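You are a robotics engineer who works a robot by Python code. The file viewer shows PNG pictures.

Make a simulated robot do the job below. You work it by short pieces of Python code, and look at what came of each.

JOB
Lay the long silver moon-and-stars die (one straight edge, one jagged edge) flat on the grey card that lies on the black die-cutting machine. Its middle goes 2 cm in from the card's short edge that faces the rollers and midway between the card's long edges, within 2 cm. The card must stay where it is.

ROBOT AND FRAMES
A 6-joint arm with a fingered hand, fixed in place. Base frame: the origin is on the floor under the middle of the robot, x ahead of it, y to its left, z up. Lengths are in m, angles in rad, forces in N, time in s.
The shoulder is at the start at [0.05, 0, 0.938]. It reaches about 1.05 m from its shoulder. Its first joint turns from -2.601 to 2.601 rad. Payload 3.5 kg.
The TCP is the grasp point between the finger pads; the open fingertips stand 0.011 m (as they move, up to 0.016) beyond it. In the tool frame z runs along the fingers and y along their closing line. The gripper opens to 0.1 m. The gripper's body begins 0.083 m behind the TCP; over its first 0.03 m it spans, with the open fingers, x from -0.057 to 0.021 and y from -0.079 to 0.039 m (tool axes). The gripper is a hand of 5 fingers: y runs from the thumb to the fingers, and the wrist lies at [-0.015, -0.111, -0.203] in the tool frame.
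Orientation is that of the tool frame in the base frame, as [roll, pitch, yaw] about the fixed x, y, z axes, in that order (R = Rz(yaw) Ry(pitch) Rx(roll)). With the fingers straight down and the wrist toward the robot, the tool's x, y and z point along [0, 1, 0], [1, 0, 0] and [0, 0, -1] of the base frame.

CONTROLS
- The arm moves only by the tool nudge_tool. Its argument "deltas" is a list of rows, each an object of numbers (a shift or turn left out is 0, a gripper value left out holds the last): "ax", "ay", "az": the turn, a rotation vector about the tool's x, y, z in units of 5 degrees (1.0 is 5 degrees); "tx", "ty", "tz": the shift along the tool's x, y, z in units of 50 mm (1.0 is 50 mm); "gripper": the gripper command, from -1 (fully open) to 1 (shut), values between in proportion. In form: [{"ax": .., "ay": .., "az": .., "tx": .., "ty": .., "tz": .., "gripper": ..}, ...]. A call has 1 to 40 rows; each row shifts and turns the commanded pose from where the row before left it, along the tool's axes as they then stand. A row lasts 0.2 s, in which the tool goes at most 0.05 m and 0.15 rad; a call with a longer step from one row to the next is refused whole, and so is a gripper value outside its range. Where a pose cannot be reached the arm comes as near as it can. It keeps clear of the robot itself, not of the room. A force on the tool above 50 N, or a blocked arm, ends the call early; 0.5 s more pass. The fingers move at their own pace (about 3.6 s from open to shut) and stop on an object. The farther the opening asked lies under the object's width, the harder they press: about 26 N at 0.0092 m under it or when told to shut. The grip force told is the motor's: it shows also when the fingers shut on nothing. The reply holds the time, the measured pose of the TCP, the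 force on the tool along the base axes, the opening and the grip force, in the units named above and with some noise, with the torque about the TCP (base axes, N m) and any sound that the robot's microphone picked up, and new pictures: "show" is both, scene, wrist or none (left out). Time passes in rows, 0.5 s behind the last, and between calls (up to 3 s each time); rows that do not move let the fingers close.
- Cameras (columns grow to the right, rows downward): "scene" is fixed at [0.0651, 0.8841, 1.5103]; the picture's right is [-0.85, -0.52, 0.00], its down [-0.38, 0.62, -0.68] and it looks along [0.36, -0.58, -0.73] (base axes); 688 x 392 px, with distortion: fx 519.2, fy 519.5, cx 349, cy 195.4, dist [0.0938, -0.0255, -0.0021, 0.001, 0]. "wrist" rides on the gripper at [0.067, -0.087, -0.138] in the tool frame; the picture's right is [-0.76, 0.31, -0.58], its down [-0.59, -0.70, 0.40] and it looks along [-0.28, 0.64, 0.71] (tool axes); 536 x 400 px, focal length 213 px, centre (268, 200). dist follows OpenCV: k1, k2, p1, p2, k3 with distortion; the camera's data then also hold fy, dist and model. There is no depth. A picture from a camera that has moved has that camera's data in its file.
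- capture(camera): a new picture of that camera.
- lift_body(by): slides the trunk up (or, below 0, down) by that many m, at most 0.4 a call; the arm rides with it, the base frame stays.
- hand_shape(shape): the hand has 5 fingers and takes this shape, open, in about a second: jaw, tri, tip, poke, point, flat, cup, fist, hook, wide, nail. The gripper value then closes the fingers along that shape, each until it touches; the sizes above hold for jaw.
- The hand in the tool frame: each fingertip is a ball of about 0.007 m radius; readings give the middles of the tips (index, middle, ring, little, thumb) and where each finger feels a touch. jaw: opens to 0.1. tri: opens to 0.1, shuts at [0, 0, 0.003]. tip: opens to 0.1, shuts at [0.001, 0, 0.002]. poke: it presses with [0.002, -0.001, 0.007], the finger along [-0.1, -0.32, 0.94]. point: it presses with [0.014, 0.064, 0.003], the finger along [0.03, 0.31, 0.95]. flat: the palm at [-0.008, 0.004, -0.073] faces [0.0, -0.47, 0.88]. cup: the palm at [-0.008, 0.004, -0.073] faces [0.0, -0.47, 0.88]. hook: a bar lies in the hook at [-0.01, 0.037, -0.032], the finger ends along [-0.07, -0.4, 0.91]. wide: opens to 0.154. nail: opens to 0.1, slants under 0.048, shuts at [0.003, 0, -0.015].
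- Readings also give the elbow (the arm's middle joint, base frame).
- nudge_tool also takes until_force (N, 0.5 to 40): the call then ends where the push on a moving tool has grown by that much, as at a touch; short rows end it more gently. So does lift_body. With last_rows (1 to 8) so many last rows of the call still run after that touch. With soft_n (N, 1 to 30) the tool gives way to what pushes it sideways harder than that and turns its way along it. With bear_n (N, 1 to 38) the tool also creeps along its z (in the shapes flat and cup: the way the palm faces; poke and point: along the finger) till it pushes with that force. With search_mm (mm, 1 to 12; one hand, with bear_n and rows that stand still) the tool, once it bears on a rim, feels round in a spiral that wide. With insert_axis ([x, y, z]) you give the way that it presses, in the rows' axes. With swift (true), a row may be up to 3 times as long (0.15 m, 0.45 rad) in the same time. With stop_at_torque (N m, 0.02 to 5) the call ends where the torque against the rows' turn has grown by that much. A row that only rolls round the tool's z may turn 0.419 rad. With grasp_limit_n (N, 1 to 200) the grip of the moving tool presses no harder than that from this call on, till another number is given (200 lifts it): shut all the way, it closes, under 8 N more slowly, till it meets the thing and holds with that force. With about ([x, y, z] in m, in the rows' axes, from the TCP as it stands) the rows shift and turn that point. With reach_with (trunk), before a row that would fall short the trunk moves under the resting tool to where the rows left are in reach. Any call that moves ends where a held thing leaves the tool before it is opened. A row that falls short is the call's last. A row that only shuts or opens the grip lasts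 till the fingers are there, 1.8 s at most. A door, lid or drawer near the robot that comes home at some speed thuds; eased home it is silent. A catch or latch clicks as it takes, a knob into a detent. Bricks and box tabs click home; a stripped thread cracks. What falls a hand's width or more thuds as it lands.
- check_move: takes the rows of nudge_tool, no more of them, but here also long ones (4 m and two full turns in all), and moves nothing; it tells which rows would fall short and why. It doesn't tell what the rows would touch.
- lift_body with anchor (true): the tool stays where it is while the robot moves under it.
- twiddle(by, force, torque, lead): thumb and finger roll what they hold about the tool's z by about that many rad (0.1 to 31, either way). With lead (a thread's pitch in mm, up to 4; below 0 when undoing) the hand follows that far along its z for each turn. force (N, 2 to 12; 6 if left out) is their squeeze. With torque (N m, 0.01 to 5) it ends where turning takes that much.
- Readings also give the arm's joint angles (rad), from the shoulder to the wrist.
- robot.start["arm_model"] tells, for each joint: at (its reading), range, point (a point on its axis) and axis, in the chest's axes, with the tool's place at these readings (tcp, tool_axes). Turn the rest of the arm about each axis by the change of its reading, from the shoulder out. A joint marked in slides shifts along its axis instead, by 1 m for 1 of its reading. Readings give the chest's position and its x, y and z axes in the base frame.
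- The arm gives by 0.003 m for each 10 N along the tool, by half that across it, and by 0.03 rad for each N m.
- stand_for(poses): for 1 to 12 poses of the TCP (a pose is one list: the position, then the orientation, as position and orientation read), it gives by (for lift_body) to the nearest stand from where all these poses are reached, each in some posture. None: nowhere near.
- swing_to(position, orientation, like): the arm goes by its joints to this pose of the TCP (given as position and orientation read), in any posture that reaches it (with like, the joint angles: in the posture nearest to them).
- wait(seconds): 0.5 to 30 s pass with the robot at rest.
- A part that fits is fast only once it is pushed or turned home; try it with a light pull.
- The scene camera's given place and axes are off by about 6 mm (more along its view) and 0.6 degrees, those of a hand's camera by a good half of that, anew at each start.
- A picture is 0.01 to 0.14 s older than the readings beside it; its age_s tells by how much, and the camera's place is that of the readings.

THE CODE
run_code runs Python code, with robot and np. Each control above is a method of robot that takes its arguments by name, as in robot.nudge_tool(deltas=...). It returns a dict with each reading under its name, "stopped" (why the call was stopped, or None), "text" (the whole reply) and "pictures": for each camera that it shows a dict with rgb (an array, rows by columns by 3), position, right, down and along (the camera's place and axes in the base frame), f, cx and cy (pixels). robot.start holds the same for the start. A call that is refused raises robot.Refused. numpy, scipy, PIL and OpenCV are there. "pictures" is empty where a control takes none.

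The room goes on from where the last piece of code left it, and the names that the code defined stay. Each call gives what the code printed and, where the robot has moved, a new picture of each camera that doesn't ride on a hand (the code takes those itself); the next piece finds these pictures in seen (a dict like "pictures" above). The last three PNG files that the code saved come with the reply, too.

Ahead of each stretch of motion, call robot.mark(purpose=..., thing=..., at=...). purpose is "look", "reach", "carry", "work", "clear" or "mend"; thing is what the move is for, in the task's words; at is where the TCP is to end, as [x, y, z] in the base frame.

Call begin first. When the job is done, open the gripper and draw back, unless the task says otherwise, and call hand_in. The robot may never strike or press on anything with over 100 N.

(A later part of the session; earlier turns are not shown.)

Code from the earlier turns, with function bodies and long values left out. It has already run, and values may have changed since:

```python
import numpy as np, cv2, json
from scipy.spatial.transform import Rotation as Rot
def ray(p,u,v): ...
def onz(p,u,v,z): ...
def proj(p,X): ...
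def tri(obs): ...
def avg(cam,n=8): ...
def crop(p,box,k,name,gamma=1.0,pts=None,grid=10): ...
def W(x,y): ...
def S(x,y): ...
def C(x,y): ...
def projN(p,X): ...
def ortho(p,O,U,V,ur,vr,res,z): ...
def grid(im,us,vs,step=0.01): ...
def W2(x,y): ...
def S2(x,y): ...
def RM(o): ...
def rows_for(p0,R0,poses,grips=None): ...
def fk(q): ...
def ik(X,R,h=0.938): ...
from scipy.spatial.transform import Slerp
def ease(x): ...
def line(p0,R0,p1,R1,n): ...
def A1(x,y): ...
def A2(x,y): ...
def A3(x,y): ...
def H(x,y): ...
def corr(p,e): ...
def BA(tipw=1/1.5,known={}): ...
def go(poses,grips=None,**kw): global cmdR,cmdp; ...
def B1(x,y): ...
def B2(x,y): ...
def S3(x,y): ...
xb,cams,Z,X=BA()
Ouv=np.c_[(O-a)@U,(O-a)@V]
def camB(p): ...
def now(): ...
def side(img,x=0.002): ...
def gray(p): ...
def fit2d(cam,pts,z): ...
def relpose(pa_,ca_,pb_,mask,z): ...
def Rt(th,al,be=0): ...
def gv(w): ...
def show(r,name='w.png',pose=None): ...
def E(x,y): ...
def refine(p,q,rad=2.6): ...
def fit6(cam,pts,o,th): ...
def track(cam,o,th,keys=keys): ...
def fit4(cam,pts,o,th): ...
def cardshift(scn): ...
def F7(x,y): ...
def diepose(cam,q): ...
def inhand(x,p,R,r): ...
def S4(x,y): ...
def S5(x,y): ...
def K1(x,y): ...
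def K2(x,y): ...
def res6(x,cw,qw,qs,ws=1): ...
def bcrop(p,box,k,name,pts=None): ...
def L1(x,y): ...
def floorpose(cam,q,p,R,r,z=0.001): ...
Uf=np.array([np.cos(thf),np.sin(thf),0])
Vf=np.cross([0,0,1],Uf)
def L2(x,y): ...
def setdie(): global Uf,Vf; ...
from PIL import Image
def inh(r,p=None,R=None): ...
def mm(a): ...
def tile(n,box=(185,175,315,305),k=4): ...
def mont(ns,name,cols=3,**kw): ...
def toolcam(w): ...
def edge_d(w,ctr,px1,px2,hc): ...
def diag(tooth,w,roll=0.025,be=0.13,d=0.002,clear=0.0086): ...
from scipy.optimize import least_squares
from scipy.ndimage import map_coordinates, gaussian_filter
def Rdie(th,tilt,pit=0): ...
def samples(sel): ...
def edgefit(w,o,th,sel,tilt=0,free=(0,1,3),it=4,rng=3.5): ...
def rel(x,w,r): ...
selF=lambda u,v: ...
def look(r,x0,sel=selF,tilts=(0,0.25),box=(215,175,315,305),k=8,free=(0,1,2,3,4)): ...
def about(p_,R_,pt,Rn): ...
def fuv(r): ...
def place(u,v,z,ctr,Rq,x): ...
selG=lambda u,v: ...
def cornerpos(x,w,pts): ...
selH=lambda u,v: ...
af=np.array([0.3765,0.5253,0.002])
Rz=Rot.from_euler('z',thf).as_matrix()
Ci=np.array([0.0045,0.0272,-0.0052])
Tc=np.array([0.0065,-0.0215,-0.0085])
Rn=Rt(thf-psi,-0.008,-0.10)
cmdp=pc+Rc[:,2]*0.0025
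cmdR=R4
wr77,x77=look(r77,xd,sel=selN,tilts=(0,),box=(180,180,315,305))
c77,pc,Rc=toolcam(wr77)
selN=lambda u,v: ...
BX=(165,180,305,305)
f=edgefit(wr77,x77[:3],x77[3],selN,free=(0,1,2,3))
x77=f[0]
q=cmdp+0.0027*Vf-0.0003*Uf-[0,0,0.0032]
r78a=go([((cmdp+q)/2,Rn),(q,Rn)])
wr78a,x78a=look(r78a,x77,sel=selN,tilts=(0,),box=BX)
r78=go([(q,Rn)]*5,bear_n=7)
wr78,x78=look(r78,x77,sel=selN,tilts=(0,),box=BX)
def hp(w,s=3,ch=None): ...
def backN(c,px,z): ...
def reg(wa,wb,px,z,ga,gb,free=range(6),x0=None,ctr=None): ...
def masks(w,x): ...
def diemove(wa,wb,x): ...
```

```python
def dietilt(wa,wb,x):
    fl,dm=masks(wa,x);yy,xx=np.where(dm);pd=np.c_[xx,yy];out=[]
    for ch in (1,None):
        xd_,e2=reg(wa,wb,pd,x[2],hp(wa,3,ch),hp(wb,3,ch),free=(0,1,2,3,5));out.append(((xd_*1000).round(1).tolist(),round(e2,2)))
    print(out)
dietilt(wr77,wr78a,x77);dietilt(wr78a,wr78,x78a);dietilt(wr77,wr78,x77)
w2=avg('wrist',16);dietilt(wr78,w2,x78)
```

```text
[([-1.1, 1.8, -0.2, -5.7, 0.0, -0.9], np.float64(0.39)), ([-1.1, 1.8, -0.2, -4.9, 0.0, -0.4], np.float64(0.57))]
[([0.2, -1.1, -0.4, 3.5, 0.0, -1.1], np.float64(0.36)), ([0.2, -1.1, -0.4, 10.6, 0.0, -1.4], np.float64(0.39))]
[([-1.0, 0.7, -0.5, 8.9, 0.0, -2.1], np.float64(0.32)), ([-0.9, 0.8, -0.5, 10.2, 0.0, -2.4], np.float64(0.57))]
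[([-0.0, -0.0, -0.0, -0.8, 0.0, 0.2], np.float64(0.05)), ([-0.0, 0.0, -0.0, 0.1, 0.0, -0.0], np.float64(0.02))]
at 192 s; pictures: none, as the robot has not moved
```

```python
ct=np.array([0.005,0.0267,-0.0058])
R5=Rn@Rot.from_rotvec([0.035,0,0]).as_matrix();q5=about(cmdp,cmdR,ct,R5)-0.0015*Vf+0.0007*Uf
r79=go(line(cmdp,cmdR,q5,R5,3)+[(q5,R5)]*3,bear_n=26)
wr79,x79=look(r79,x77,sel=selN,tilts=(0,),box=BX);cornerpos(x79,wr79,[Ci,Tc]);fuv(r79)
dietilt(wr77,wr79,x77);dietilt(wr78a,wr79,x78a);dietilt(wr78,wr79,x78)
bcrop(wr79,BX,8,'b.png')
```

```text
t: 193.7
position: [0.3923, 0.5037, -0.0058]
orientation: [-3.138, 0.094, -1.383]
ft_force: [-2.8, 1.4, 29.5]
mean force: [-2.67, 1.27, 26.77]
wrist_torque: [-0.3, 0.7, 0.0]
gripper_width: 0.0395
finger_force: 0.0
shape: nail
fingertips: [[0.0023, 0.0255, -0.0156], [-0.0086, -0.0108, -0.0325], [-0.0226, -0.0156, -0.0414], [-0.0333, -0.0161, -0.0493], [0.0015, -0.0276, -0.0142]]
touch: [[0.0054, 0.0255, -0.0068], -, -, -, -]
joint angles: [-0.855, 1.14, 0.0, 0.278, 0.445, -1.623, -2.595]
elbow: [0.4422, 0.4496, 0.2391]
joints allow a turn about the tool's z of: [1.92, -0.524]
trunk travel left (down, up): [-0.009, 0.701]
chest position: [-0.0004, 0.0001, 0.5138]
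chest axes: [[1.0, 0.0, 0.0008], [0.0, 1.0, -0.0003], [-0.0008, 0.0003, 1.0]]
stops so far: 1
fit [ 0.3771  0.5254  0.0009 -0.6384  0.0278  0.    ] 0.16 96
   tip 0 [ 11.4 -30.7   9. ]
   tip 4 [46.7  9.1  7.8]
   touch 0 [ 13.1 -32.2  -0.1]
   pt [ 11.2 -32.7  -1.6]
   pt [45.9  1.6  1.6]
   F on tool (u,v,z) [-2.9  -0.55 26.77]
[([-1.1, 0.9, -0.7, 11.5, 0.0, -1.7], np.float64(0.32)), ([-1.1, 1.0, -0.7, 10.9, 0.0, -2.9], np.float64(0.63))]
[([0.1, -0.9, -0.4, 17.7, 0.0, -1.3], np.float64(0.42)), ([0.2, -0.8, -0.3, 16.4, 0.0, -2.8], np.float64(0.47))]
[([-0.1, 0.1, -0.2, -1.3, 0.0, 0.8], np.float64(0.36)), ([-0.2, 0.2, -0.2, -2.7, 0.0, -0.0], np.float64(0.42))]
at 194 s; pictures: scene, b.png
```

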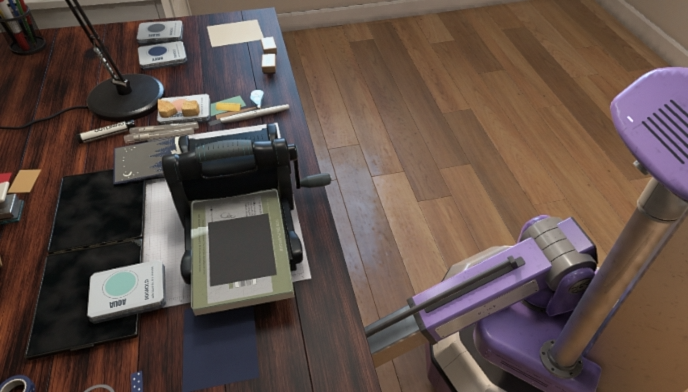

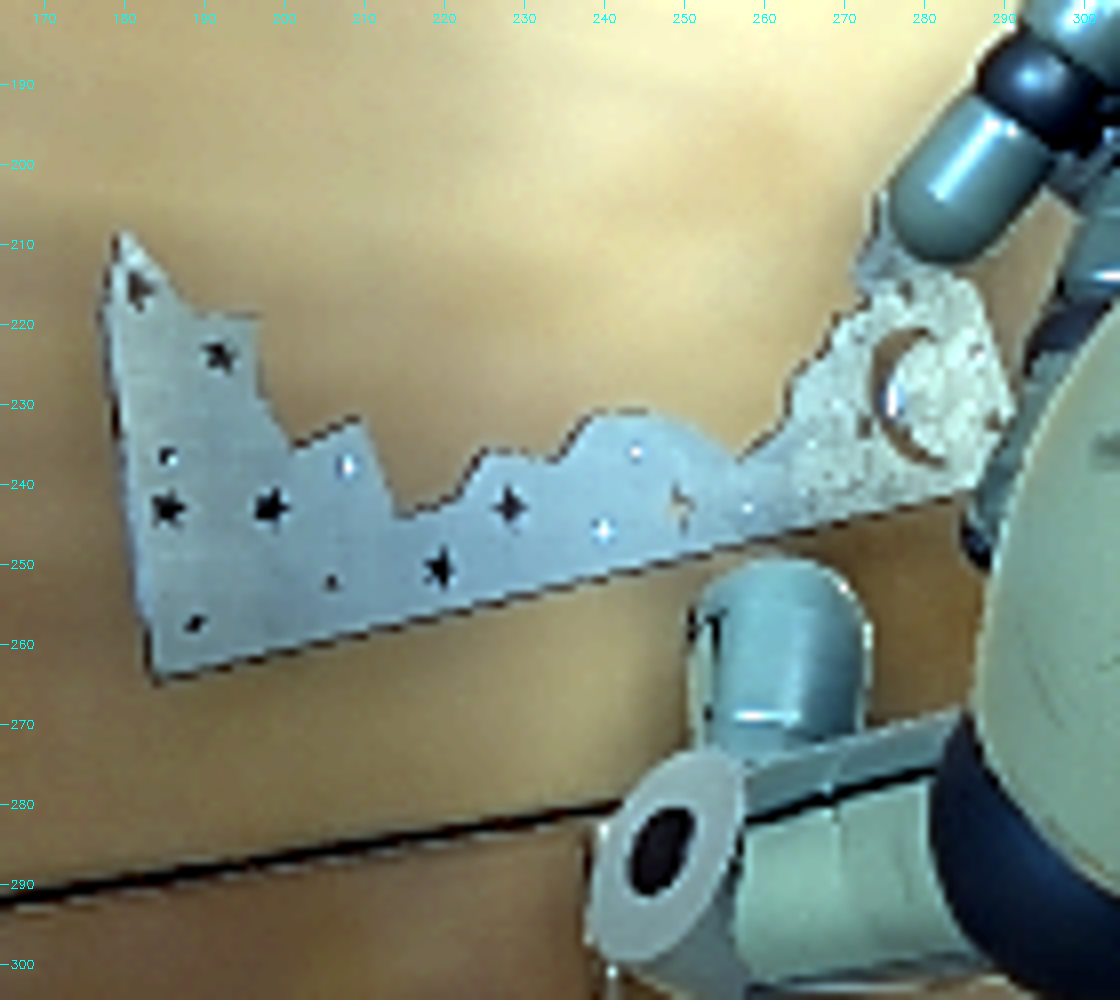

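```python
R6=R5@Rot.from_rotvec([-0.018,0,0]).as_matrix();q6=about(cmdp,cmdR,ct,R6)+[0,0,0.002]
r80=go(line(cmdp,cmdR,q6,R6,2)+[(q6,R6)]*2)
wr80,x80=look(r80,x77,sel=selN,tilts=(0,),box=BX);cornerpos(x80,wr80,[Ci,Tc]);fuv(r80)
dietilt(wr77,wr80,x77);dietilt(wr79,wr80,x79)
bcrop(wr80,BX,8,'b.png')
```

```text
t: 194.6
position: [0.3932, 0.5011, -0.005]
orientation: [3.13, 0.094, -1.382]
ft_force: [0.2, -0.3, 24.3]
mean force: [0.52, 0.28, 25.3]
wrist_torque: [-0.28, 0.66, 0.01]
gripper_width: 0.0396
finger_force: 0.0
shape: nail
fingertips: [[0.0023, 0.0268, -0.0136], [-0.0086, -0.0108, -0.0325], [-0.0226, -0.0156, -0.0414], [-0.0333, -0.0161, -0.0493], [0.001, -0.0282, -0.0137]]
touch: [[0.0036, 0.028, -0.0046], -, -, -, -]
joint angles: [-0.85, 1.141, 0.0, 0.279, 0.452, -1.639, -2.597]
elbow: [0.449, 0.4501, 0.24]
joints allow a turn about the tool's z of: [1.92, -0.524]
trunk travel left (down, up): [-0.01, 0.7]
chest position: [-0.0002, 0.0002, 0.5137]
chest axes: [[1.0, 0.0, 0.0006], [0.0, 1.0, -0.0006], [-0.0006, 0.0006, 1.0]]
stops so far: 1
fit [ 0.3767  0.5252  0.0018 -0.6374  0.0194  0.    ] 0.15 97
   tip 0 [ 11.9 -30.5   8.3]
   tip 4 [48.2 10.9  7.9]
   touch 0 [ 11.4 -31.7  -0.8]
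   pt [ 12.6 -31.8  -0.3]
   pt [47.3  2.6  2.3]
   F on tool (u,v,z) [ 0.25  0.53 25.3 ]
[([-1.2, 0.6, 0.4, 16.9, 0.0, -1.9], np.float64(0.37)), ([-1.1, 0.7, 0.5, 9.3, 0.0, -1.9], np.float64(0.63))]
[([-0.0, -0.3, 1.2, 8.2, 0.0, 0.0], np.float64(0.42)), ([0.1, -0.3, 1.3, 3.1, 0.0, 0.4], np.float64(0.48))]
at 195 s; pictures: scene, b.png
```

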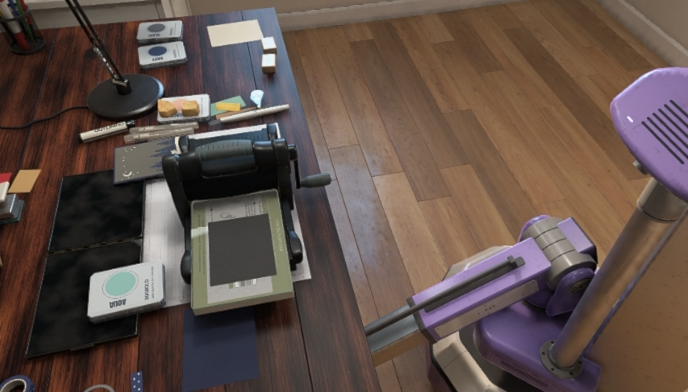

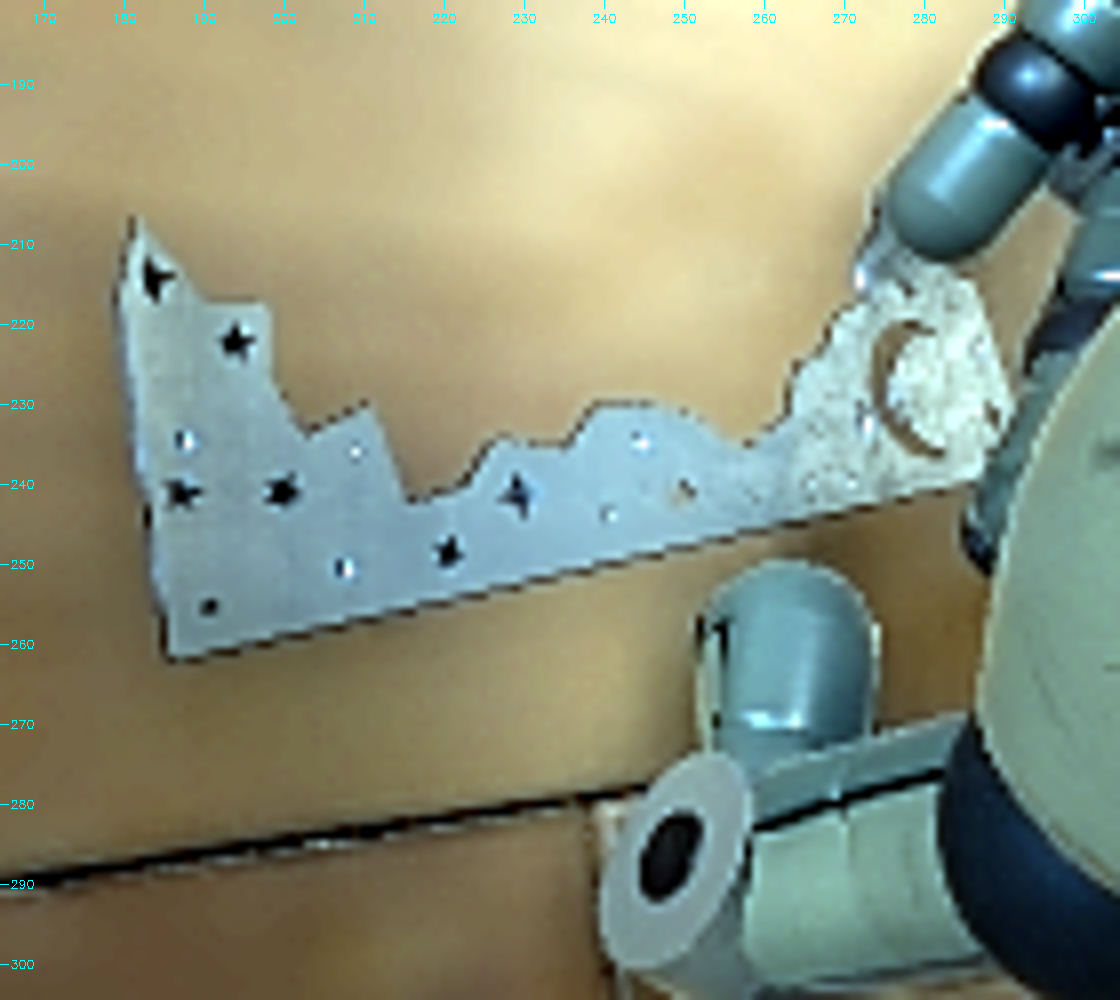

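```python
R7=R6@Rot.from_rotvec([-0.034,0,0]).as_matrix();q7=about(cmdp,cmdR,ct,R7)+[0,0,0.003]
r81=go(line(cmdp,cmdR,q7,R7,2)+[(q7,R7)]*2)
wr81,x81=look(r81,x77,sel=selN,tilts=(0,),box=BX);cornerpos(x81,wr81,[Ci,Tc]);fuv(r81)
dietilt(wr77,wr81,x77)
bcrop(wr81,BX,8,'b.png')
```

```text
t: 195.9
position: [0.3938, 0.502, -0.0056]
orientation: [3.098, 0.097, -1.383]
ft_force: [0.8, -0.3, 18.9]
mean force: [0.46, -0.68, 19.1]
wrist_torque: [-0.12, 0.25, 0.04]
gripper_width: 0.0402
finger_force: 0.1
shape: nail
fingertips: [[0.001, 0.028, -0.0134], [-0.0086, -0.0108, -0.0325], [-0.0226, -0.0156, -0.0414], [-0.0333, -0.0161, -0.0493], [0.0004, -0.0271, -0.0133]]
touch: [[0.0041, 0.0285, -0.0046], -, -, -, [-0.0004, -0.0276, -0.0059]]
joint angles: [-0.845, 1.14, 0.0, 0.286, 0.466, -1.663, -2.604]
elbow: [0.4534, 0.4542, 0.2368]
joints allow a turn about the tool's z of: [2.094, -0.524]
trunk travel left (down, up): [-0.01, 0.7]
chest position: [-0.0002, 0.0004, 0.5137]
chest axes: [[1.0, 0.0, 0.0004], [0.0, 1.0, -0.0009], [-0.0004, 0.0009, 1.0]]
stops so far: 1
fit [ 0.3774  0.5256  0.0022 -0.6405  0.0234  0.    ] 0.15 96
   tip 0 [ 11.1 -29.6   7.9]
   tip 4 [47.7 11.6  5.6]
   touch 0 [ 12.1 -31.7  -1.2]
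   touch 4 [46.7 12.7 -1.7]
   pt [ 13.4 -31.   -0.7]
   pt [47.9  3.5  0.5]
   F on tool (u,v,z) [ 0.77 -0.28 19.1 ]
[([-1.2, 1.2, 0.2, 9.7, 0.0, -3.9], np.float64(0.33)), ([-1.3, 1.1, 0.1, 7.9, 0.0, -2.9], np.float64(0.63))]
at 196 s; pictures: scene, b.png
```

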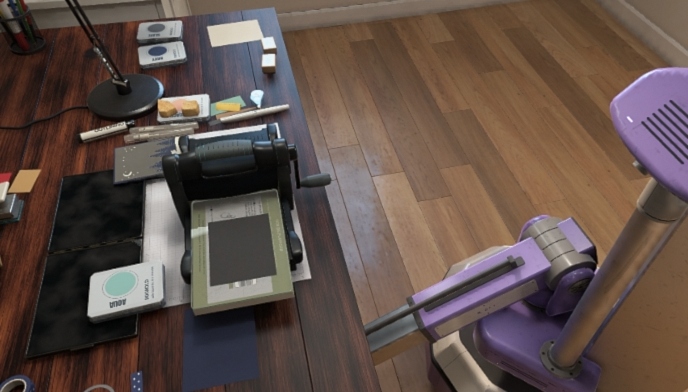

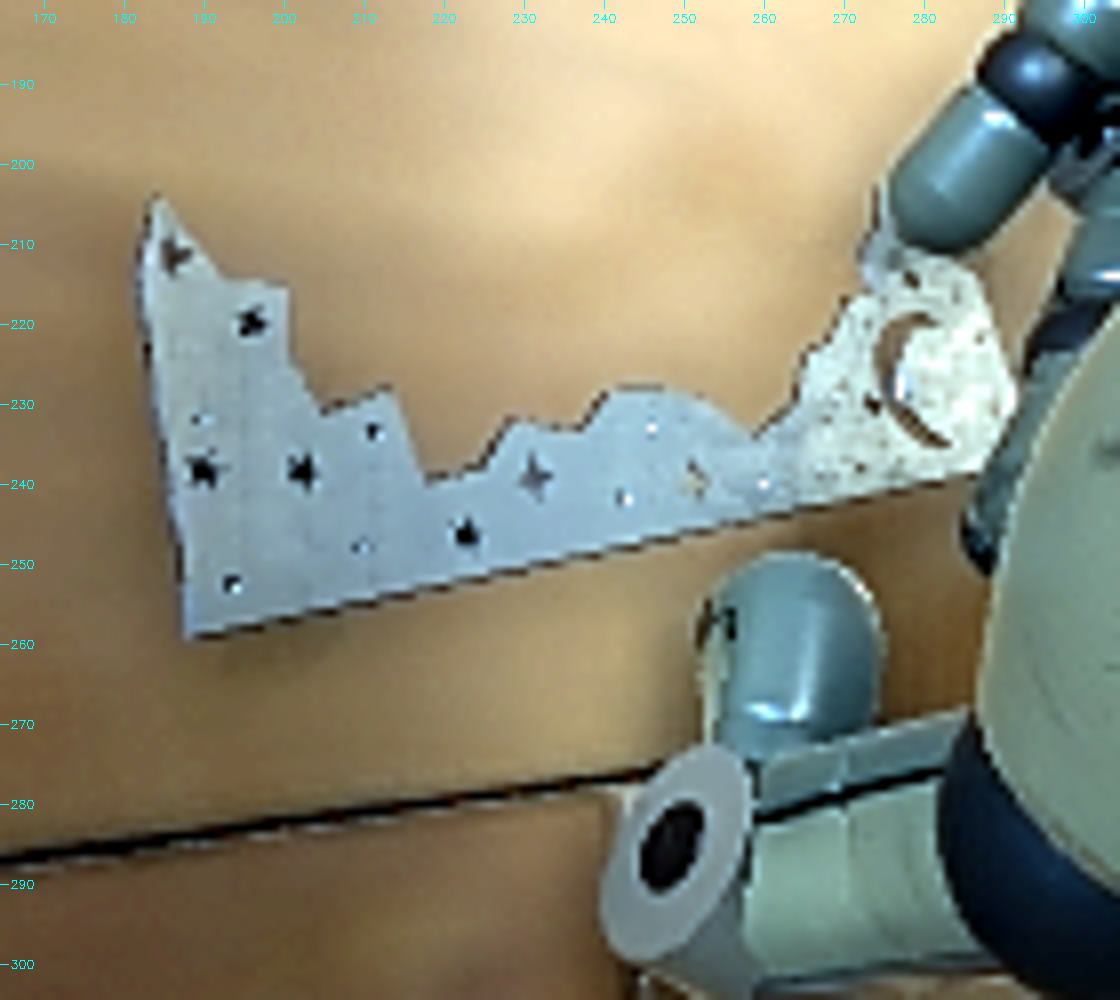

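```python
yaw=np.arctan2(R7[1,0],R7[0,0])
R8=Rot.from_euler('z',np.radians(10)).as_matrix()@R7@Rot.from_rotvec([0.006,-0.03,0]).as_matrix()
sl=Slerp([0,1],Rot.from_matrix([cmdR,R8]))
poses=[(about(cmdp,cmdR,ct,sl(s).as_matrix())+[0,0,0.002*min(1,2*s)],sl(s).as_matrix()) for s in np.linspace(0,1,6)[1:]]
r82=go(poses+[poses[-1]]*2)
wr82,x82=look(r82,x77,sel=selN,tilts=(0,),box=BX);cornerpos(x82,wr82,[Ci,Tc]);fuv(r82)
bcrop(wr82,BX,8,'b.png')
```

```text
t: 197.5
position: [0.3917, 0.5065, -0.0038]
orientation: [3.11, 0.126, -1.21]
ft_force: [-0.8, 0.7, 13.1]
mean force: [-0.62, 1.32, 13.08]
wrist_torque: [-0.18, 0.25, -0.07]
gripper_width: 0.0406
finger_force: 0.0
shape: nail
fingertips: [[0.001, 0.028, -0.0134], [-0.0086, -0.0108, -0.0325], [-0.0226, -0.0156, -0.0414], [-0.0333, -0.0161, -0.0493], [0.0017, -0.0279, -0.0136]]
touch: [[0.0037, 0.0276, -0.0057], -, -, -, [0.0019, -0.0286, -0.0058]]
joint angles: [-0.869, 1.147, 0.0, 0.293, 0.405, -1.707, -2.742]
elbow: [0.4479, 0.4662, 0.2366]
joints allow a turn about the tool's z of: [2.269, -0.349]
trunk travel left (down, up): [-0.01, 0.7]
chest position: [-0.0001, 0.0006, 0.5136]
chest axes: [[1.0, 0.0001, 0.0001], [-0.0001, 1.0, -0.0013], [-0.0001, 0.0013, 1.0]]
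stops so far: 1
fit [ 0.3751  0.5248  0.001  -0.6377  0.0466  0.    ] 0.18 101
   tip 0 [ 11.3 -30.9   9.1]
   tip 4 [41.9 15.9  7.5]
   touch 0 [ 12.8 -31.7   1.1]
   touch 4 [41.5 16.7 -0.3]
   pt [ 13.6 -31.7   0.5]
   pt [41.8  8.1  2. ]
   F on tool (u,v,z) [-1.28  0.7  13.08]
at 198 s; pictures: scene, b.png
```

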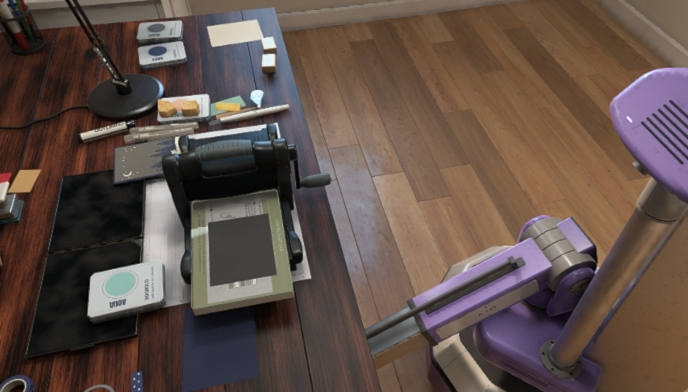

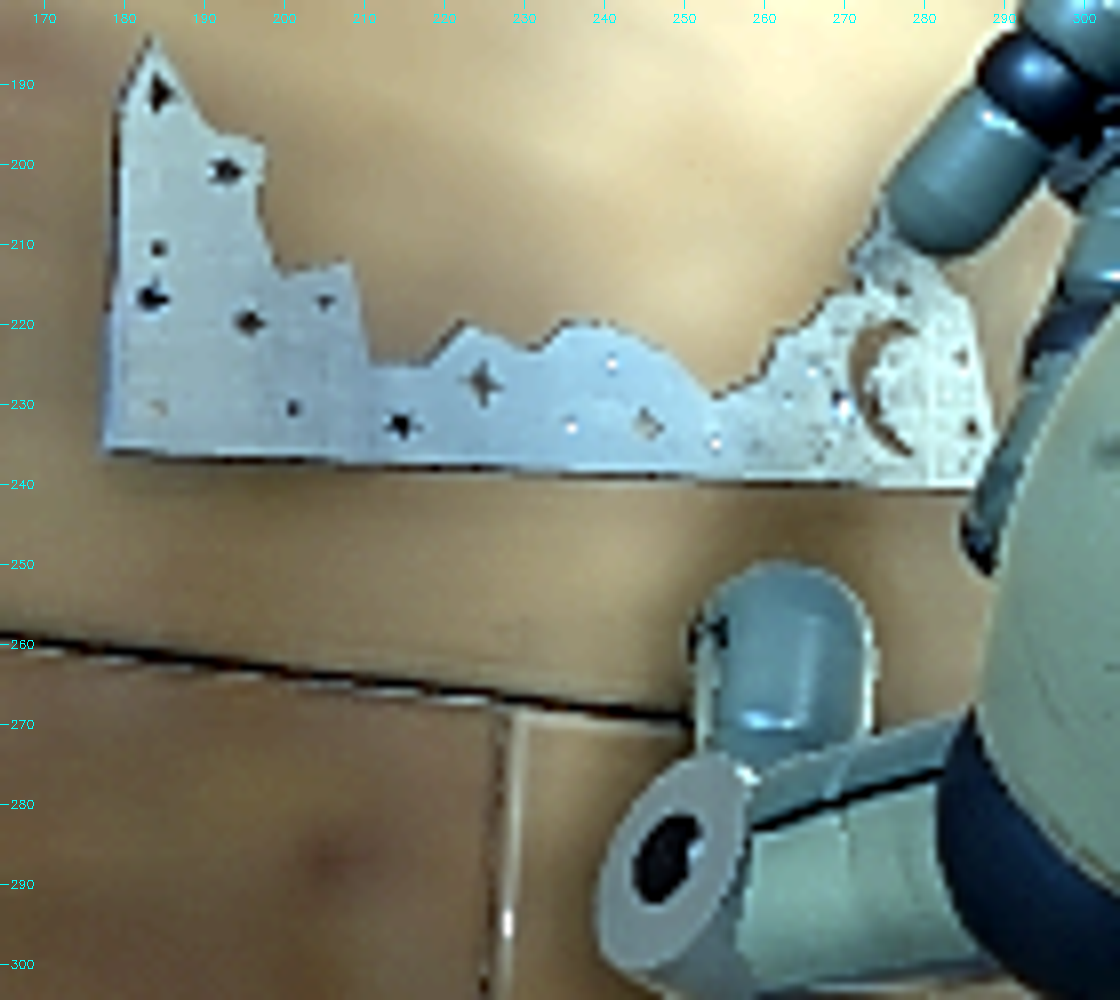

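```python
R9=Rot.from_euler('z',np.radians(-20)).as_matrix()@R8
sl=Slerp([0,1],Rot.from_matrix([cmdR,R9]))
poses=[(about(cmdp,cmdR,ct,sl(s).as_matrix()),sl(s).as_matrix()) for s in (0.15,0.35,0.55,0.68,0.78,0.86,0.93,1)]
c82,pc,Rc=toolcam(wr82);Rx=R9@cmdR.T@Rc
print('predicted thumb corner',(1000*Rdie(x82[3],0).T@(about(pc,Rc,ct,Rx)+Rx@Tc-x82[:3])).round(1))
r83=go(poses+[poses[-1]]*2)
selM=lambda u,v: (v>-0.1 and (u>64 or 12<u<36)) or (v<=-0.1 and not (u<2 and v>-15) and not (u<20 and v<-25.5))
wr83,x83=look(r83,x77,sel=selM,tilts=(0,),box=BX);cornerpos(x83,wr83,[Ci,Tc]);fuv(r83)
bcrop(wr83,BX,8,'b.png')
```

```text
predicted thumb corner [53.8 -3.6  2. ]
t: 199.6
position: [0.3937, 0.4977, -0.0051]
orientation: [3.11, 0.127, -1.555]
ft_force: [-0.9, 1.8, 11.8]
mean force: [-0.6, 0.43, 11.94]
wrist_torque: [-0.04, 0.2, 0.08]
gripper_width: 0.0388
finger_force: 0.2
shape: nail
fingertips: [[0.0022, 0.0267, -0.0141], [-0.0086, -0.0108, -0.0325], [-0.0226, -0.0156, -0.0414], [-0.0333, -0.0161, -0.0493], [0.0023, -0.0266, -0.0145]]
touch: [[0.0049, 0.0275, -0.0058], -, -, -, [0.0056, -0.026, -0.0067]]
joint angles: [-0.813, 1.127, 0.0, 0.265, 0.546, -1.569, -2.517]
elbow: [0.4498, 0.4226, 0.238]
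joints allow a turn about the tool's z of: [1.92, -0.698]
trunk travel left (down, up): [-0.01, 0.7]
chest position: [-0.0, 0.0005, 0.5137]
chest axes: [[1.0, 0.0, 0.0001], [0.0, 1.0, -0.0012], [-0.0001, 0.0012, 1.0]]
stops so far: 1
fit [ 0.3794  0.5229  0.0015 -0.6941  0.0145  0.    ] 0.14 93
   tip 0 [ 11.9 -30.3   8.5]
   tip 4 [52.2  4.5  7.2]
   touch 0 [ 12.1 -32.2  -0.1]
   touch 4 [53.1  2.2 -0.9]
   pt [ 12.  -31.7  -0.7]
   pt [50.5 -1.5  0.9]
   F on tool (u,v,z) [-7.400e-01 -1.000e-02  1.194e+01]
at 200 s; pictures: scene, b.png
```

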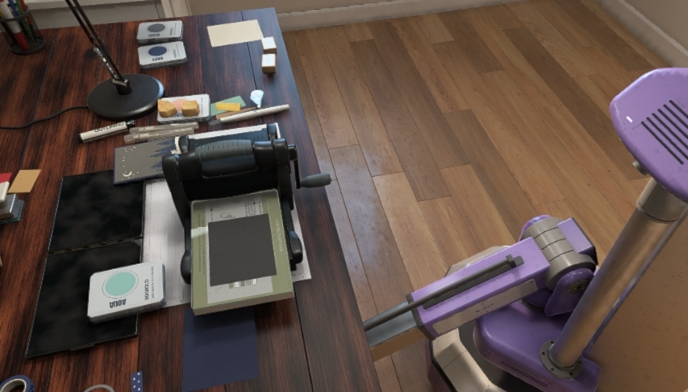

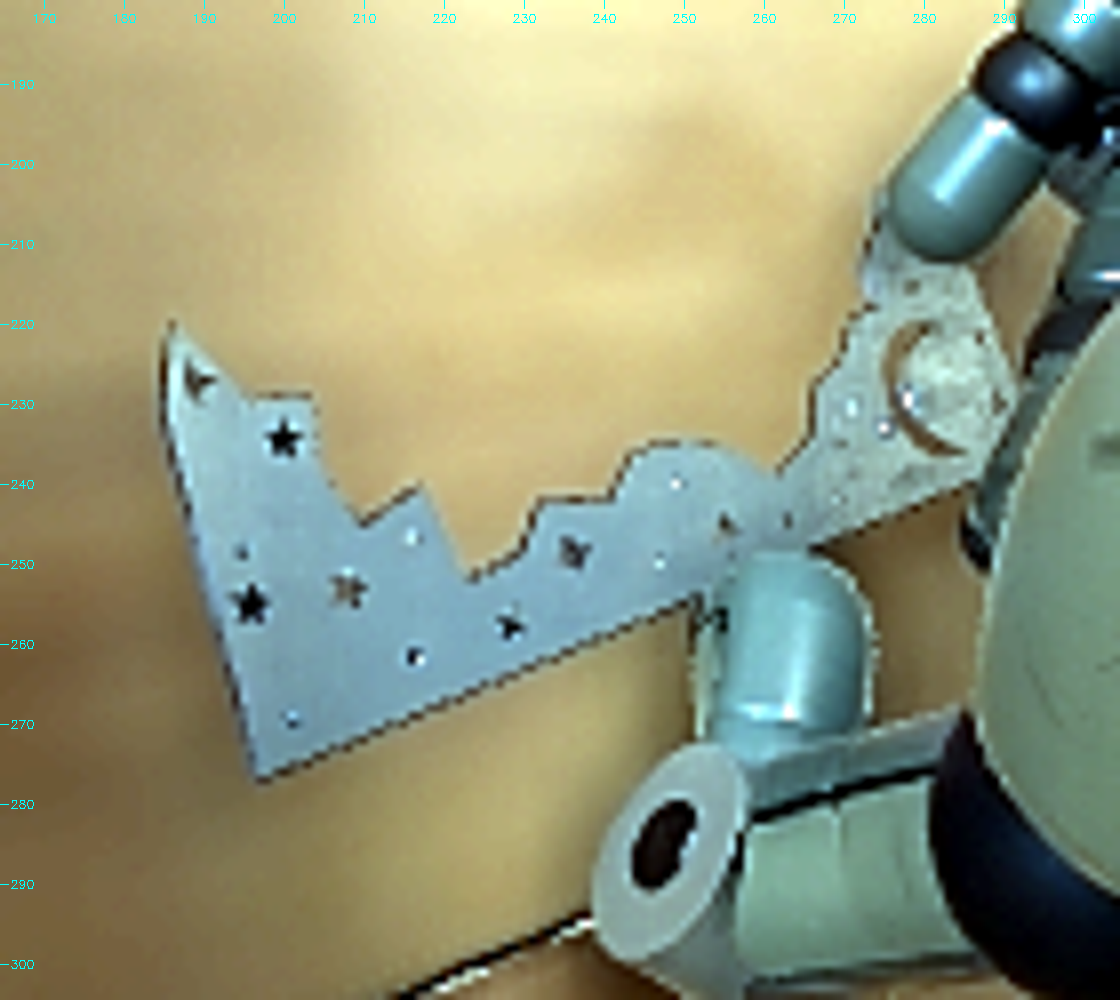

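```python
R10=cmdR@Rot.from_rotvec([0.015,0,0]).as_matrix();q=about(cmdp,cmdR,ct,R10)
seq=[]
import io,contextlib
def quiet(f,*a,**k):
    with contextlib.redirect_stdout(io.StringIO()): return f(*a,**k)
for dz in (0.0005,0.0012,0.0008,0.0005,0.0004,0.0004,0.0004,0.0004):
    q=q+[0,0,dz];r=quiet(go,[(q,R10)]*3);w=avg('wrist',16);seq.append((r,w))
    print(r['position'],r['mean force'] if 'mean force' in r else r.get('mean_force'),r['ft_force'],r.get('touch'))
    if not r.get('touch') or not any(r['touch']): break
def shift(wa,wb,mask):
    yy,xx=np.where(mask);out=[]
    ga=np.stack([gaussian_filter(wa['rgb'][...,c].astype(float),0.8) for c in range(3)]);gb=np.stack([gaussian_filter(wb['rgb'][...,c].astype(float),0.8) for c in range(3)])
    f=lambda d: np.concatenate([map_coordinates(gb[c],[yy+d[1],xx+d[0]],order=3)*(1+d[2])-ga[c][yy,xx] for c in range(3)])
    return least_squares(f,[0.01,0.01,0.],loss='soft_l1',f_scale=2,diff_step=None).x[:2]
mi=np.zeros((400,536),np.uint8);cv2.fillPoly(mi,[np.array([(276,200),(283,190),(296,199),(290,209),(284,211),(278,208)])],1)
md=np.zeros((400,536),np.uint8);cv2.fillPoly(md,[np.array([(270,214),(277,215),(290,214),(292,226),(276,226),(264,229)])],1)
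for r,w in seq:
    a_,b_=shift(seq[0][1],w,mi),shift(seq[0][1],w,md);print(r['ft_force'][2],a_.round(2),b_.round(2),(a_-b_).round(2))
c,pc,Rc=toolcam(seq[0][1]);B=pc+Rc@np.array([0.002,0.027,-0.014]);print('1 mm up =',(proj(c,B+[0,0,.001])-proj(c,B)).round(2))
ims=[]
for r,w in seq:
    bcrop(w,(262,192,298,228),12,'tmp.jpg');ims.append(np.array(Image.open('tmp.jpg')))
while len(ims)%4: ims.append(ims[0]*0)
Image.fromarray(np.vstack([np.hstack(ims[i:i+4]) for i in range(0,len(ims),4)])).save('b.png')
```

```text
[0.394, 0.4975, -0.0047] [-1.19, -1.35, 12.37] [-0.9, -1.5, 12.4] [[0.0047, 0.0275, -0.0063], None, None, None, None]
[0.3941, 0.497, -0.0046] [-0.28, -1.4, 10.08] [-1.3, -1.7, 9.5] [[0.0039, 0.0275, -0.0054], None, None, None, None]
[0.3945, 0.4969, -0.0046] [0.21, -0.91, 6.3] [1.1, 0.0, 6.3] [[0.0033, 0.0281, -0.0054], None, None, None, None]
[0.3946, 0.497, -0.0047] [0.79, -0.12, 6.29] [0.6, -1.1, 5.3] [[0.0039, 0.0281, -0.0062], None, None, None, None]
[0.395, 0.4984, -0.0053] [0.1, -0.14, 4.92] [-0.2, -0.7, 5.2] [[0.0029, 0.0281, -0.0057], None, None, None, None]
[0.3949, 0.4984, -0.0051] [-0.74, -0.44, 4.81] [-1.1, -0.1, 4.5] [[0.0038, 0.0282, -0.0053], None, None, None, None]
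[0.3951, 0.4984, -0.005] [-0.81, -0.3, 4.53] [-0.6, -0.6, 5.1] [[0.0037, 0.0282, -0.0048], None, None, None, None]
[0.3951, 0.4985, -0.0053] [-0.5, -0.13, 3.61] [-1.1, -0.3, 1.5] [[0.0045, 0.0265, -0.0053], None, None, None, None]
12.4 [ 0. -0.] [ 0. -0.] [ 0. -0.]
9.5 [-0.08  0.07] [-0.07 -0.04] [-0.02  0.11]
6.3 [ 0.13 -0.2 ] [ 0.19 -0.45] [-0.06  0.25]
5.3 [ 0.29 -0.55] [ 0.25 -0.71] [0.04 0.15]
5.2 [ 0.22 -0.37] [ 0.3  -0.69] [-0.07  0.32]
4.5 [ 0.02 -0.2 ] [ 0.04 -0.42] [-0.03  0.23]
5.1 [-0.   -0.21] [ 0.03 -0.54] [-0.03  0.33]
1.5 [ 0.04 -0.08] [ 0.2  -0.72] [-0.15  0.64]
1 mm up = [ 0.85 -0.37]
at 206 s; pictures: scene, b.png
```

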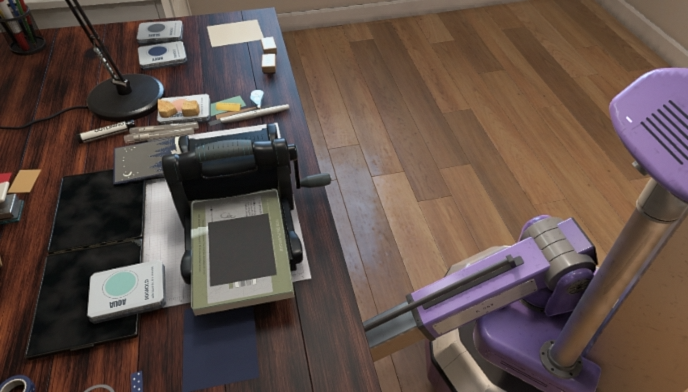

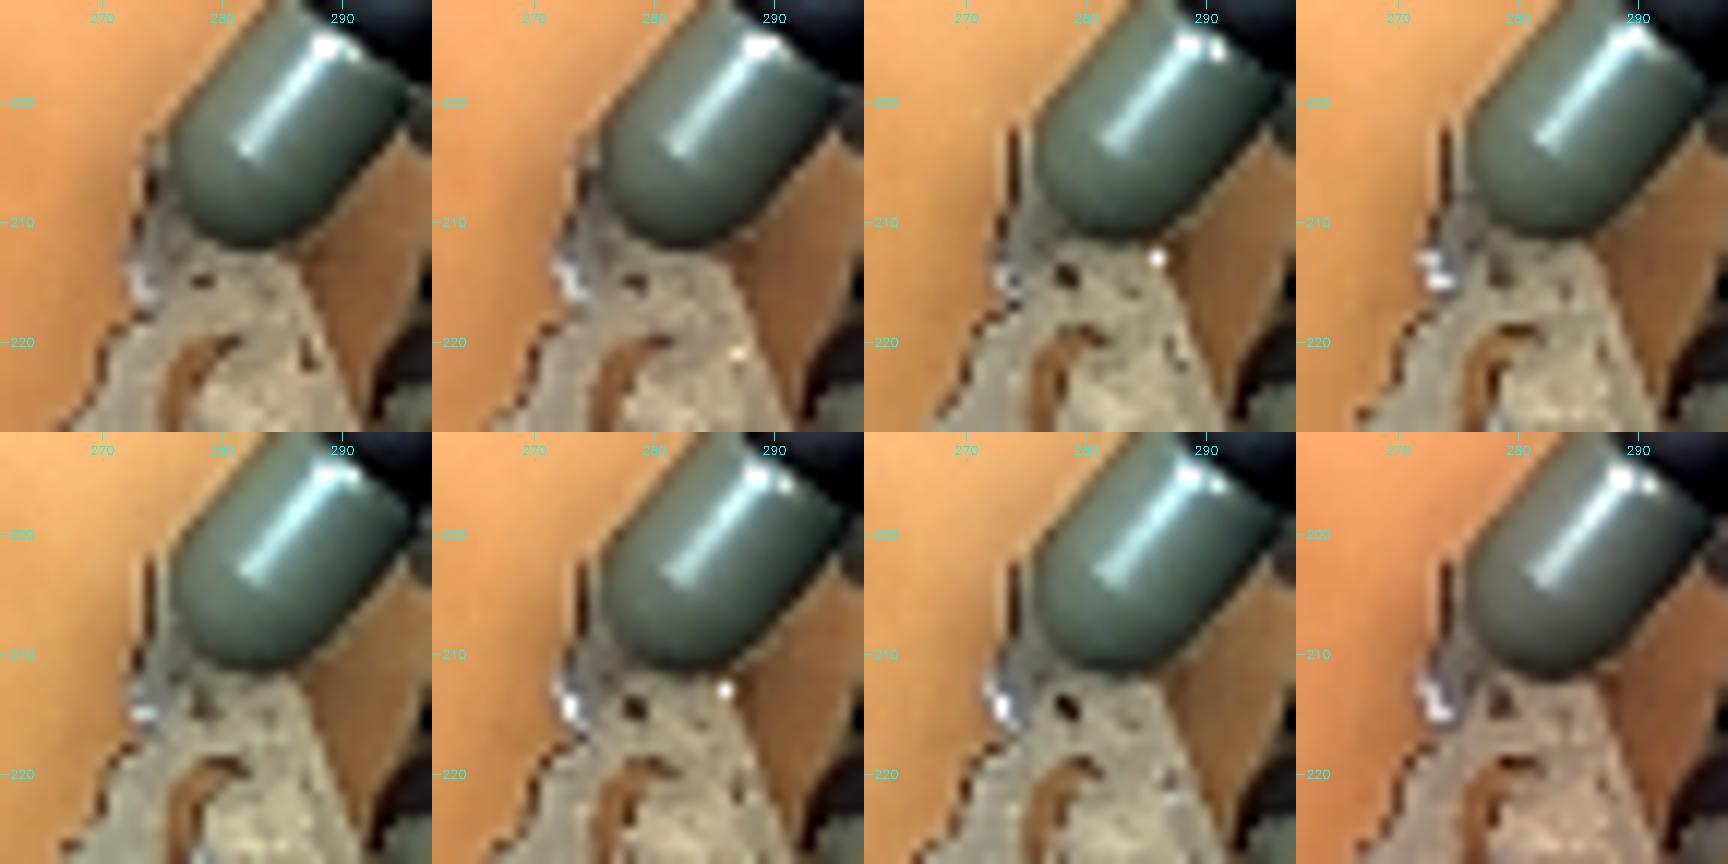

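```python
seq2=[]
q=cmdp.copy();R11=cmdR@Rot.from_rotvec([0.015,0,0]).as_matrix();q=about(cmdp,cmdR,ct,R11)-[0,0,0.0015]
U_=np.array([np.cos(x83[3]),np.sin(x83[3]),0]);V_=np.cross([0,0,1],U_)
for st in (0.003,0.0015,0.0015,0.0015):
    q=q-st*V_;r=quiet(go,[(q,R11)]*3);w=avg('wrist',16)
    f=edgefit(w,x83[:3] if not seq2 else seq2[-1][2][:3],x83[3] if not seq2 else seq2[-1][2][3],selM,free=(0,1,2,3));seq2.append((r,w,f[0]))
    F=np.array(r['mean force']);G_=np.array(r['ft_force'])
    print('F',np.round([F@U_,F@V_,F[2]],2),np.round([G_@U_,G_@V_,G_[2]],1),'die',f[0][:4].round(4));rel(f[0],w,r)
ims=[]
for r,w,_ in seq2:
    bcrop(w,(245,185,305,275),8,'tmp.jpg');ims.append(np.array(Image.open('tmp.jpg')))
Image.fromarray(np.hstack(ims)).save('b.png')
```

```text
F [0.05 0.51 4.65] [0.3 0.8 5.6] die [ 0.3779  0.5238  0.0026 -0.6938]
   tip 0 [ 12.3 -31.8   7.5]
   tip 4 [53.6  3.1  8.9]
   touch 0 [ 13.1 -33.2  -0.4]
F [0.84 0.63 4.76] [0.9 0.8 4.8] die [ 0.3772  0.524   0.002  -0.6956]
   tip 0 [ 11.4 -34.6   7.7]
   tip 4 [54.4  1.4  8.9]
   touch 0 [ 12.6 -35.1  -1.1]
F [-0.68  2.52  5.42] [-1.7  2.6  5.4] die [ 0.3781  0.5243  0.0021 -0.6977]
   tip 0 [ 11.8 -35.1   7.4]
   tip 4 [54.1  0.2  8.7]
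   touch 0 [ 11.9 -36.   -1.4]
F [-1.62  4.03  6.92] [-1.   4.   7.3] die [ 0.3786  0.5247  0.0023 -0.6966]
   tip 0 [ 11.8 -36.    7.1]
   tip 4 [54.1 -0.7  8.4]
   touch 0 [ 13.1 -38.5  -0.8]
at 210 s; pictures: scene, b.png
```

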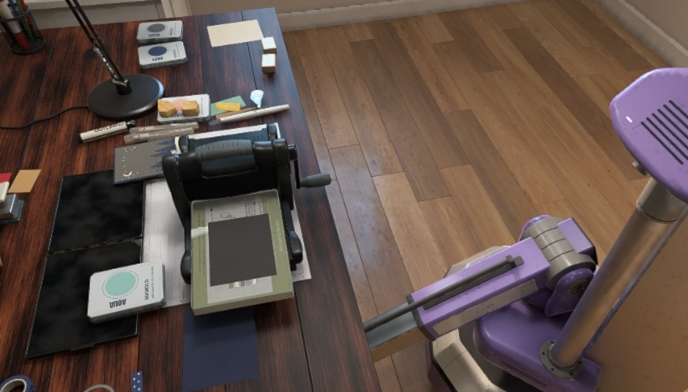

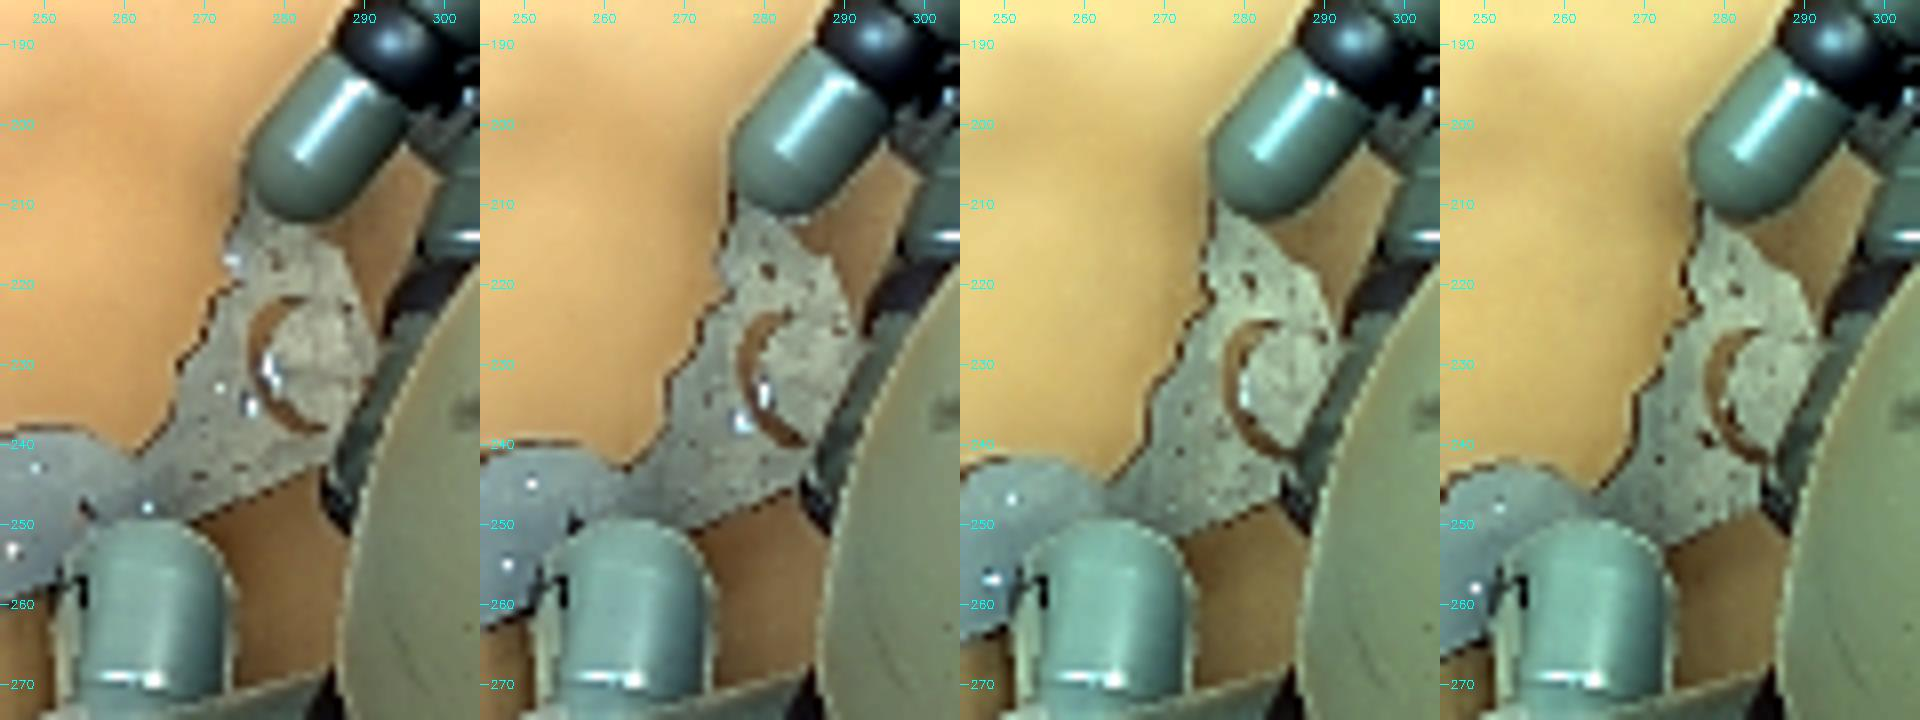

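```python
r84,wr84,x84=seq2[-1]
af=np.array([0.3781,0.5244,0.002]);thf=-0.6965;setdie();Rz=Rot.from_euler('z',thf).as_matrix();xd=np.r_[af,thf]
def Rq(yaw,roll,be): return RM([np.pi,0,yaw])@Rot.from_rotvec([roll,0,0]).as_matrix()@Rot.from_rotvec([0,be,0]).as_matrix()
w_=0.082
Ci=np.array([-0.0045,w_/2+0.007+0.0052,0.0077]);Ct=np.array([-0.0053,-w_/2-0.0075-0.0025,0.0108])
RL=Rq(thf-np.pi/2,0.028,0.48)
GL=place(0.0492,-0.0105,-0.0006,(Ci+Ct)/2,RL,xd);print(GL,[(1000*Rz.T@(GL+RL@c_-af)).round(1) for c_ in (Ci,Ct)])
c84,pc,Rc=toolcam(wr84)
cmdp=pc+Rc[:,2]*0.002-0.0006*Vf
top=GL+[0,0,0.012]
poses=[(cmdp+[0,0,0.004],cmdR),(cmdp+[0,0,0.011],cmdR)]+line(cmdp+[0,0,0.011],cmdR,top,RL,11)
print(robot.check_move(deltas=rows_for(cmdp,cmdR,poses+[(GL-[0,0,0.006],RL)]))['text'][:200])
robot.mark(purpose='mend',thing='long silver moon-and-stars die',at=[float(x) for x in GL])
r=go(poses)
r=robot.hand_shape(shape='tip');print(r['position'],r['ft_force'])
r85=go(line(top,RL,GL+[0,0,0.004],RL,5),grips=[gv(w_)]+[None]*4)
selL=lambda u,v: 10<u<72
BX=(215,170,320,310)
wr85,x85=look(r85,xd,sel=selL,tilts=(0,),box=BX,free=(0,1,2,3));cornerpos(x85,wr85,[Ci,Ct])
```

```text
[0.40967548 0.48420712 0.01189411] [array([ -2.9, -10.1,  -0.5]), array([101.3, -10.9,  -0.7])]
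every row is in reach
fingertips at the last pose, as now bent (base frame): [[0.391, 0.504, 0.018], [0.431, 0.494, 0.031], [0.446, 0.503, 0.031], [0.454, 0.513, 0.033], [0.433, 0.469, 0.019]]
t: 212.8
position: [0.407, 0.4832, 0.0233]
orientation: [-3.124, -0.454, -2.242]
ft_force: [0.3, 0.2, 0.2]
wrist_torque: [0.0, -0.01, -0.02]
gripper_width: 0.0401
finger_force: 0.0
shape: nail
fingertips: [[0.0019, 0.0269, -0.0136], [-0.0086, -0.0108, -0.0325], [-0.0226, -0.0156, -0.0414], [-0.0333, -0.0161, -0.0493], [0.0009, -0.0276, -0.0138]]
joint angles: [-0.777, 1.155, 0.0, 0.295, 0.574, -1.665, -1.642]
elbow: [0.4922, 0.4348, 0.2439]
joints allow a turn about the tool's z of: [3.665, -0.349]
trunk travel left (down, up): [-0.01, 0.7]
chest position: [-0.0004, 0.0013, 0.5142]
chest axes: [[1.0, 0.0, -0.0005], [0.0, 1.0, -0.0019], [0.0005, 0.0019, 1.0]]
stops so far: 1
[0.4071, 0.4833, 0.023] [0.6, -0.4, -0.9]
t: 216.0
position: [0.4083, 0.4849, 0.0121]
orientation: [-3.124, -0.454, -2.242]
ft_force: [-0.5, -0.3, 1.4]
wrist_torque: [0.0, 0.02, 0.04]
gripper_width: 0.0822
finger_force: 0.1
shape: tip
fingertips: [[-0.0004, 0.048, 0.0026], [-0.0088, -0.0121, -0.0323], [-0.024, -0.0178, -0.0411], [-0.034, -0.0156, -0.0481], [0.0, -0.048, 0.0031]]
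joint angles: [-0.777, 1.145, 0.0, 0.3, 0.572, -1.656, -1.649]
elbow: [0.4932, 0.4315, 0.2327]
joints allow a turn about the tool's z of: [3.665, -0.349]
trunk travel left (down, up): [-0.01, 0.7]
chest position: [-0.0004, 0.0014, 0.5142]
chest axes: [[1.0, 0.0, -0.0005], [0.0, 1.0, -0.0019], [0.0005, 0.0019, 1.0]]
stops so far: 1
fit [ 0.3796  0.5233  0.0013 -0.6946  0.      0.    ] 0.06 62
   tip 0 [  0.5 -13.2   9.1]
   tip 4 [ 96.5 -10.6  10.3]
   pt [ -4.7 -11.9   2.6]
   pt [99.5 -9.1  1.1]
at 216 s; pictures: scene, b.png
```

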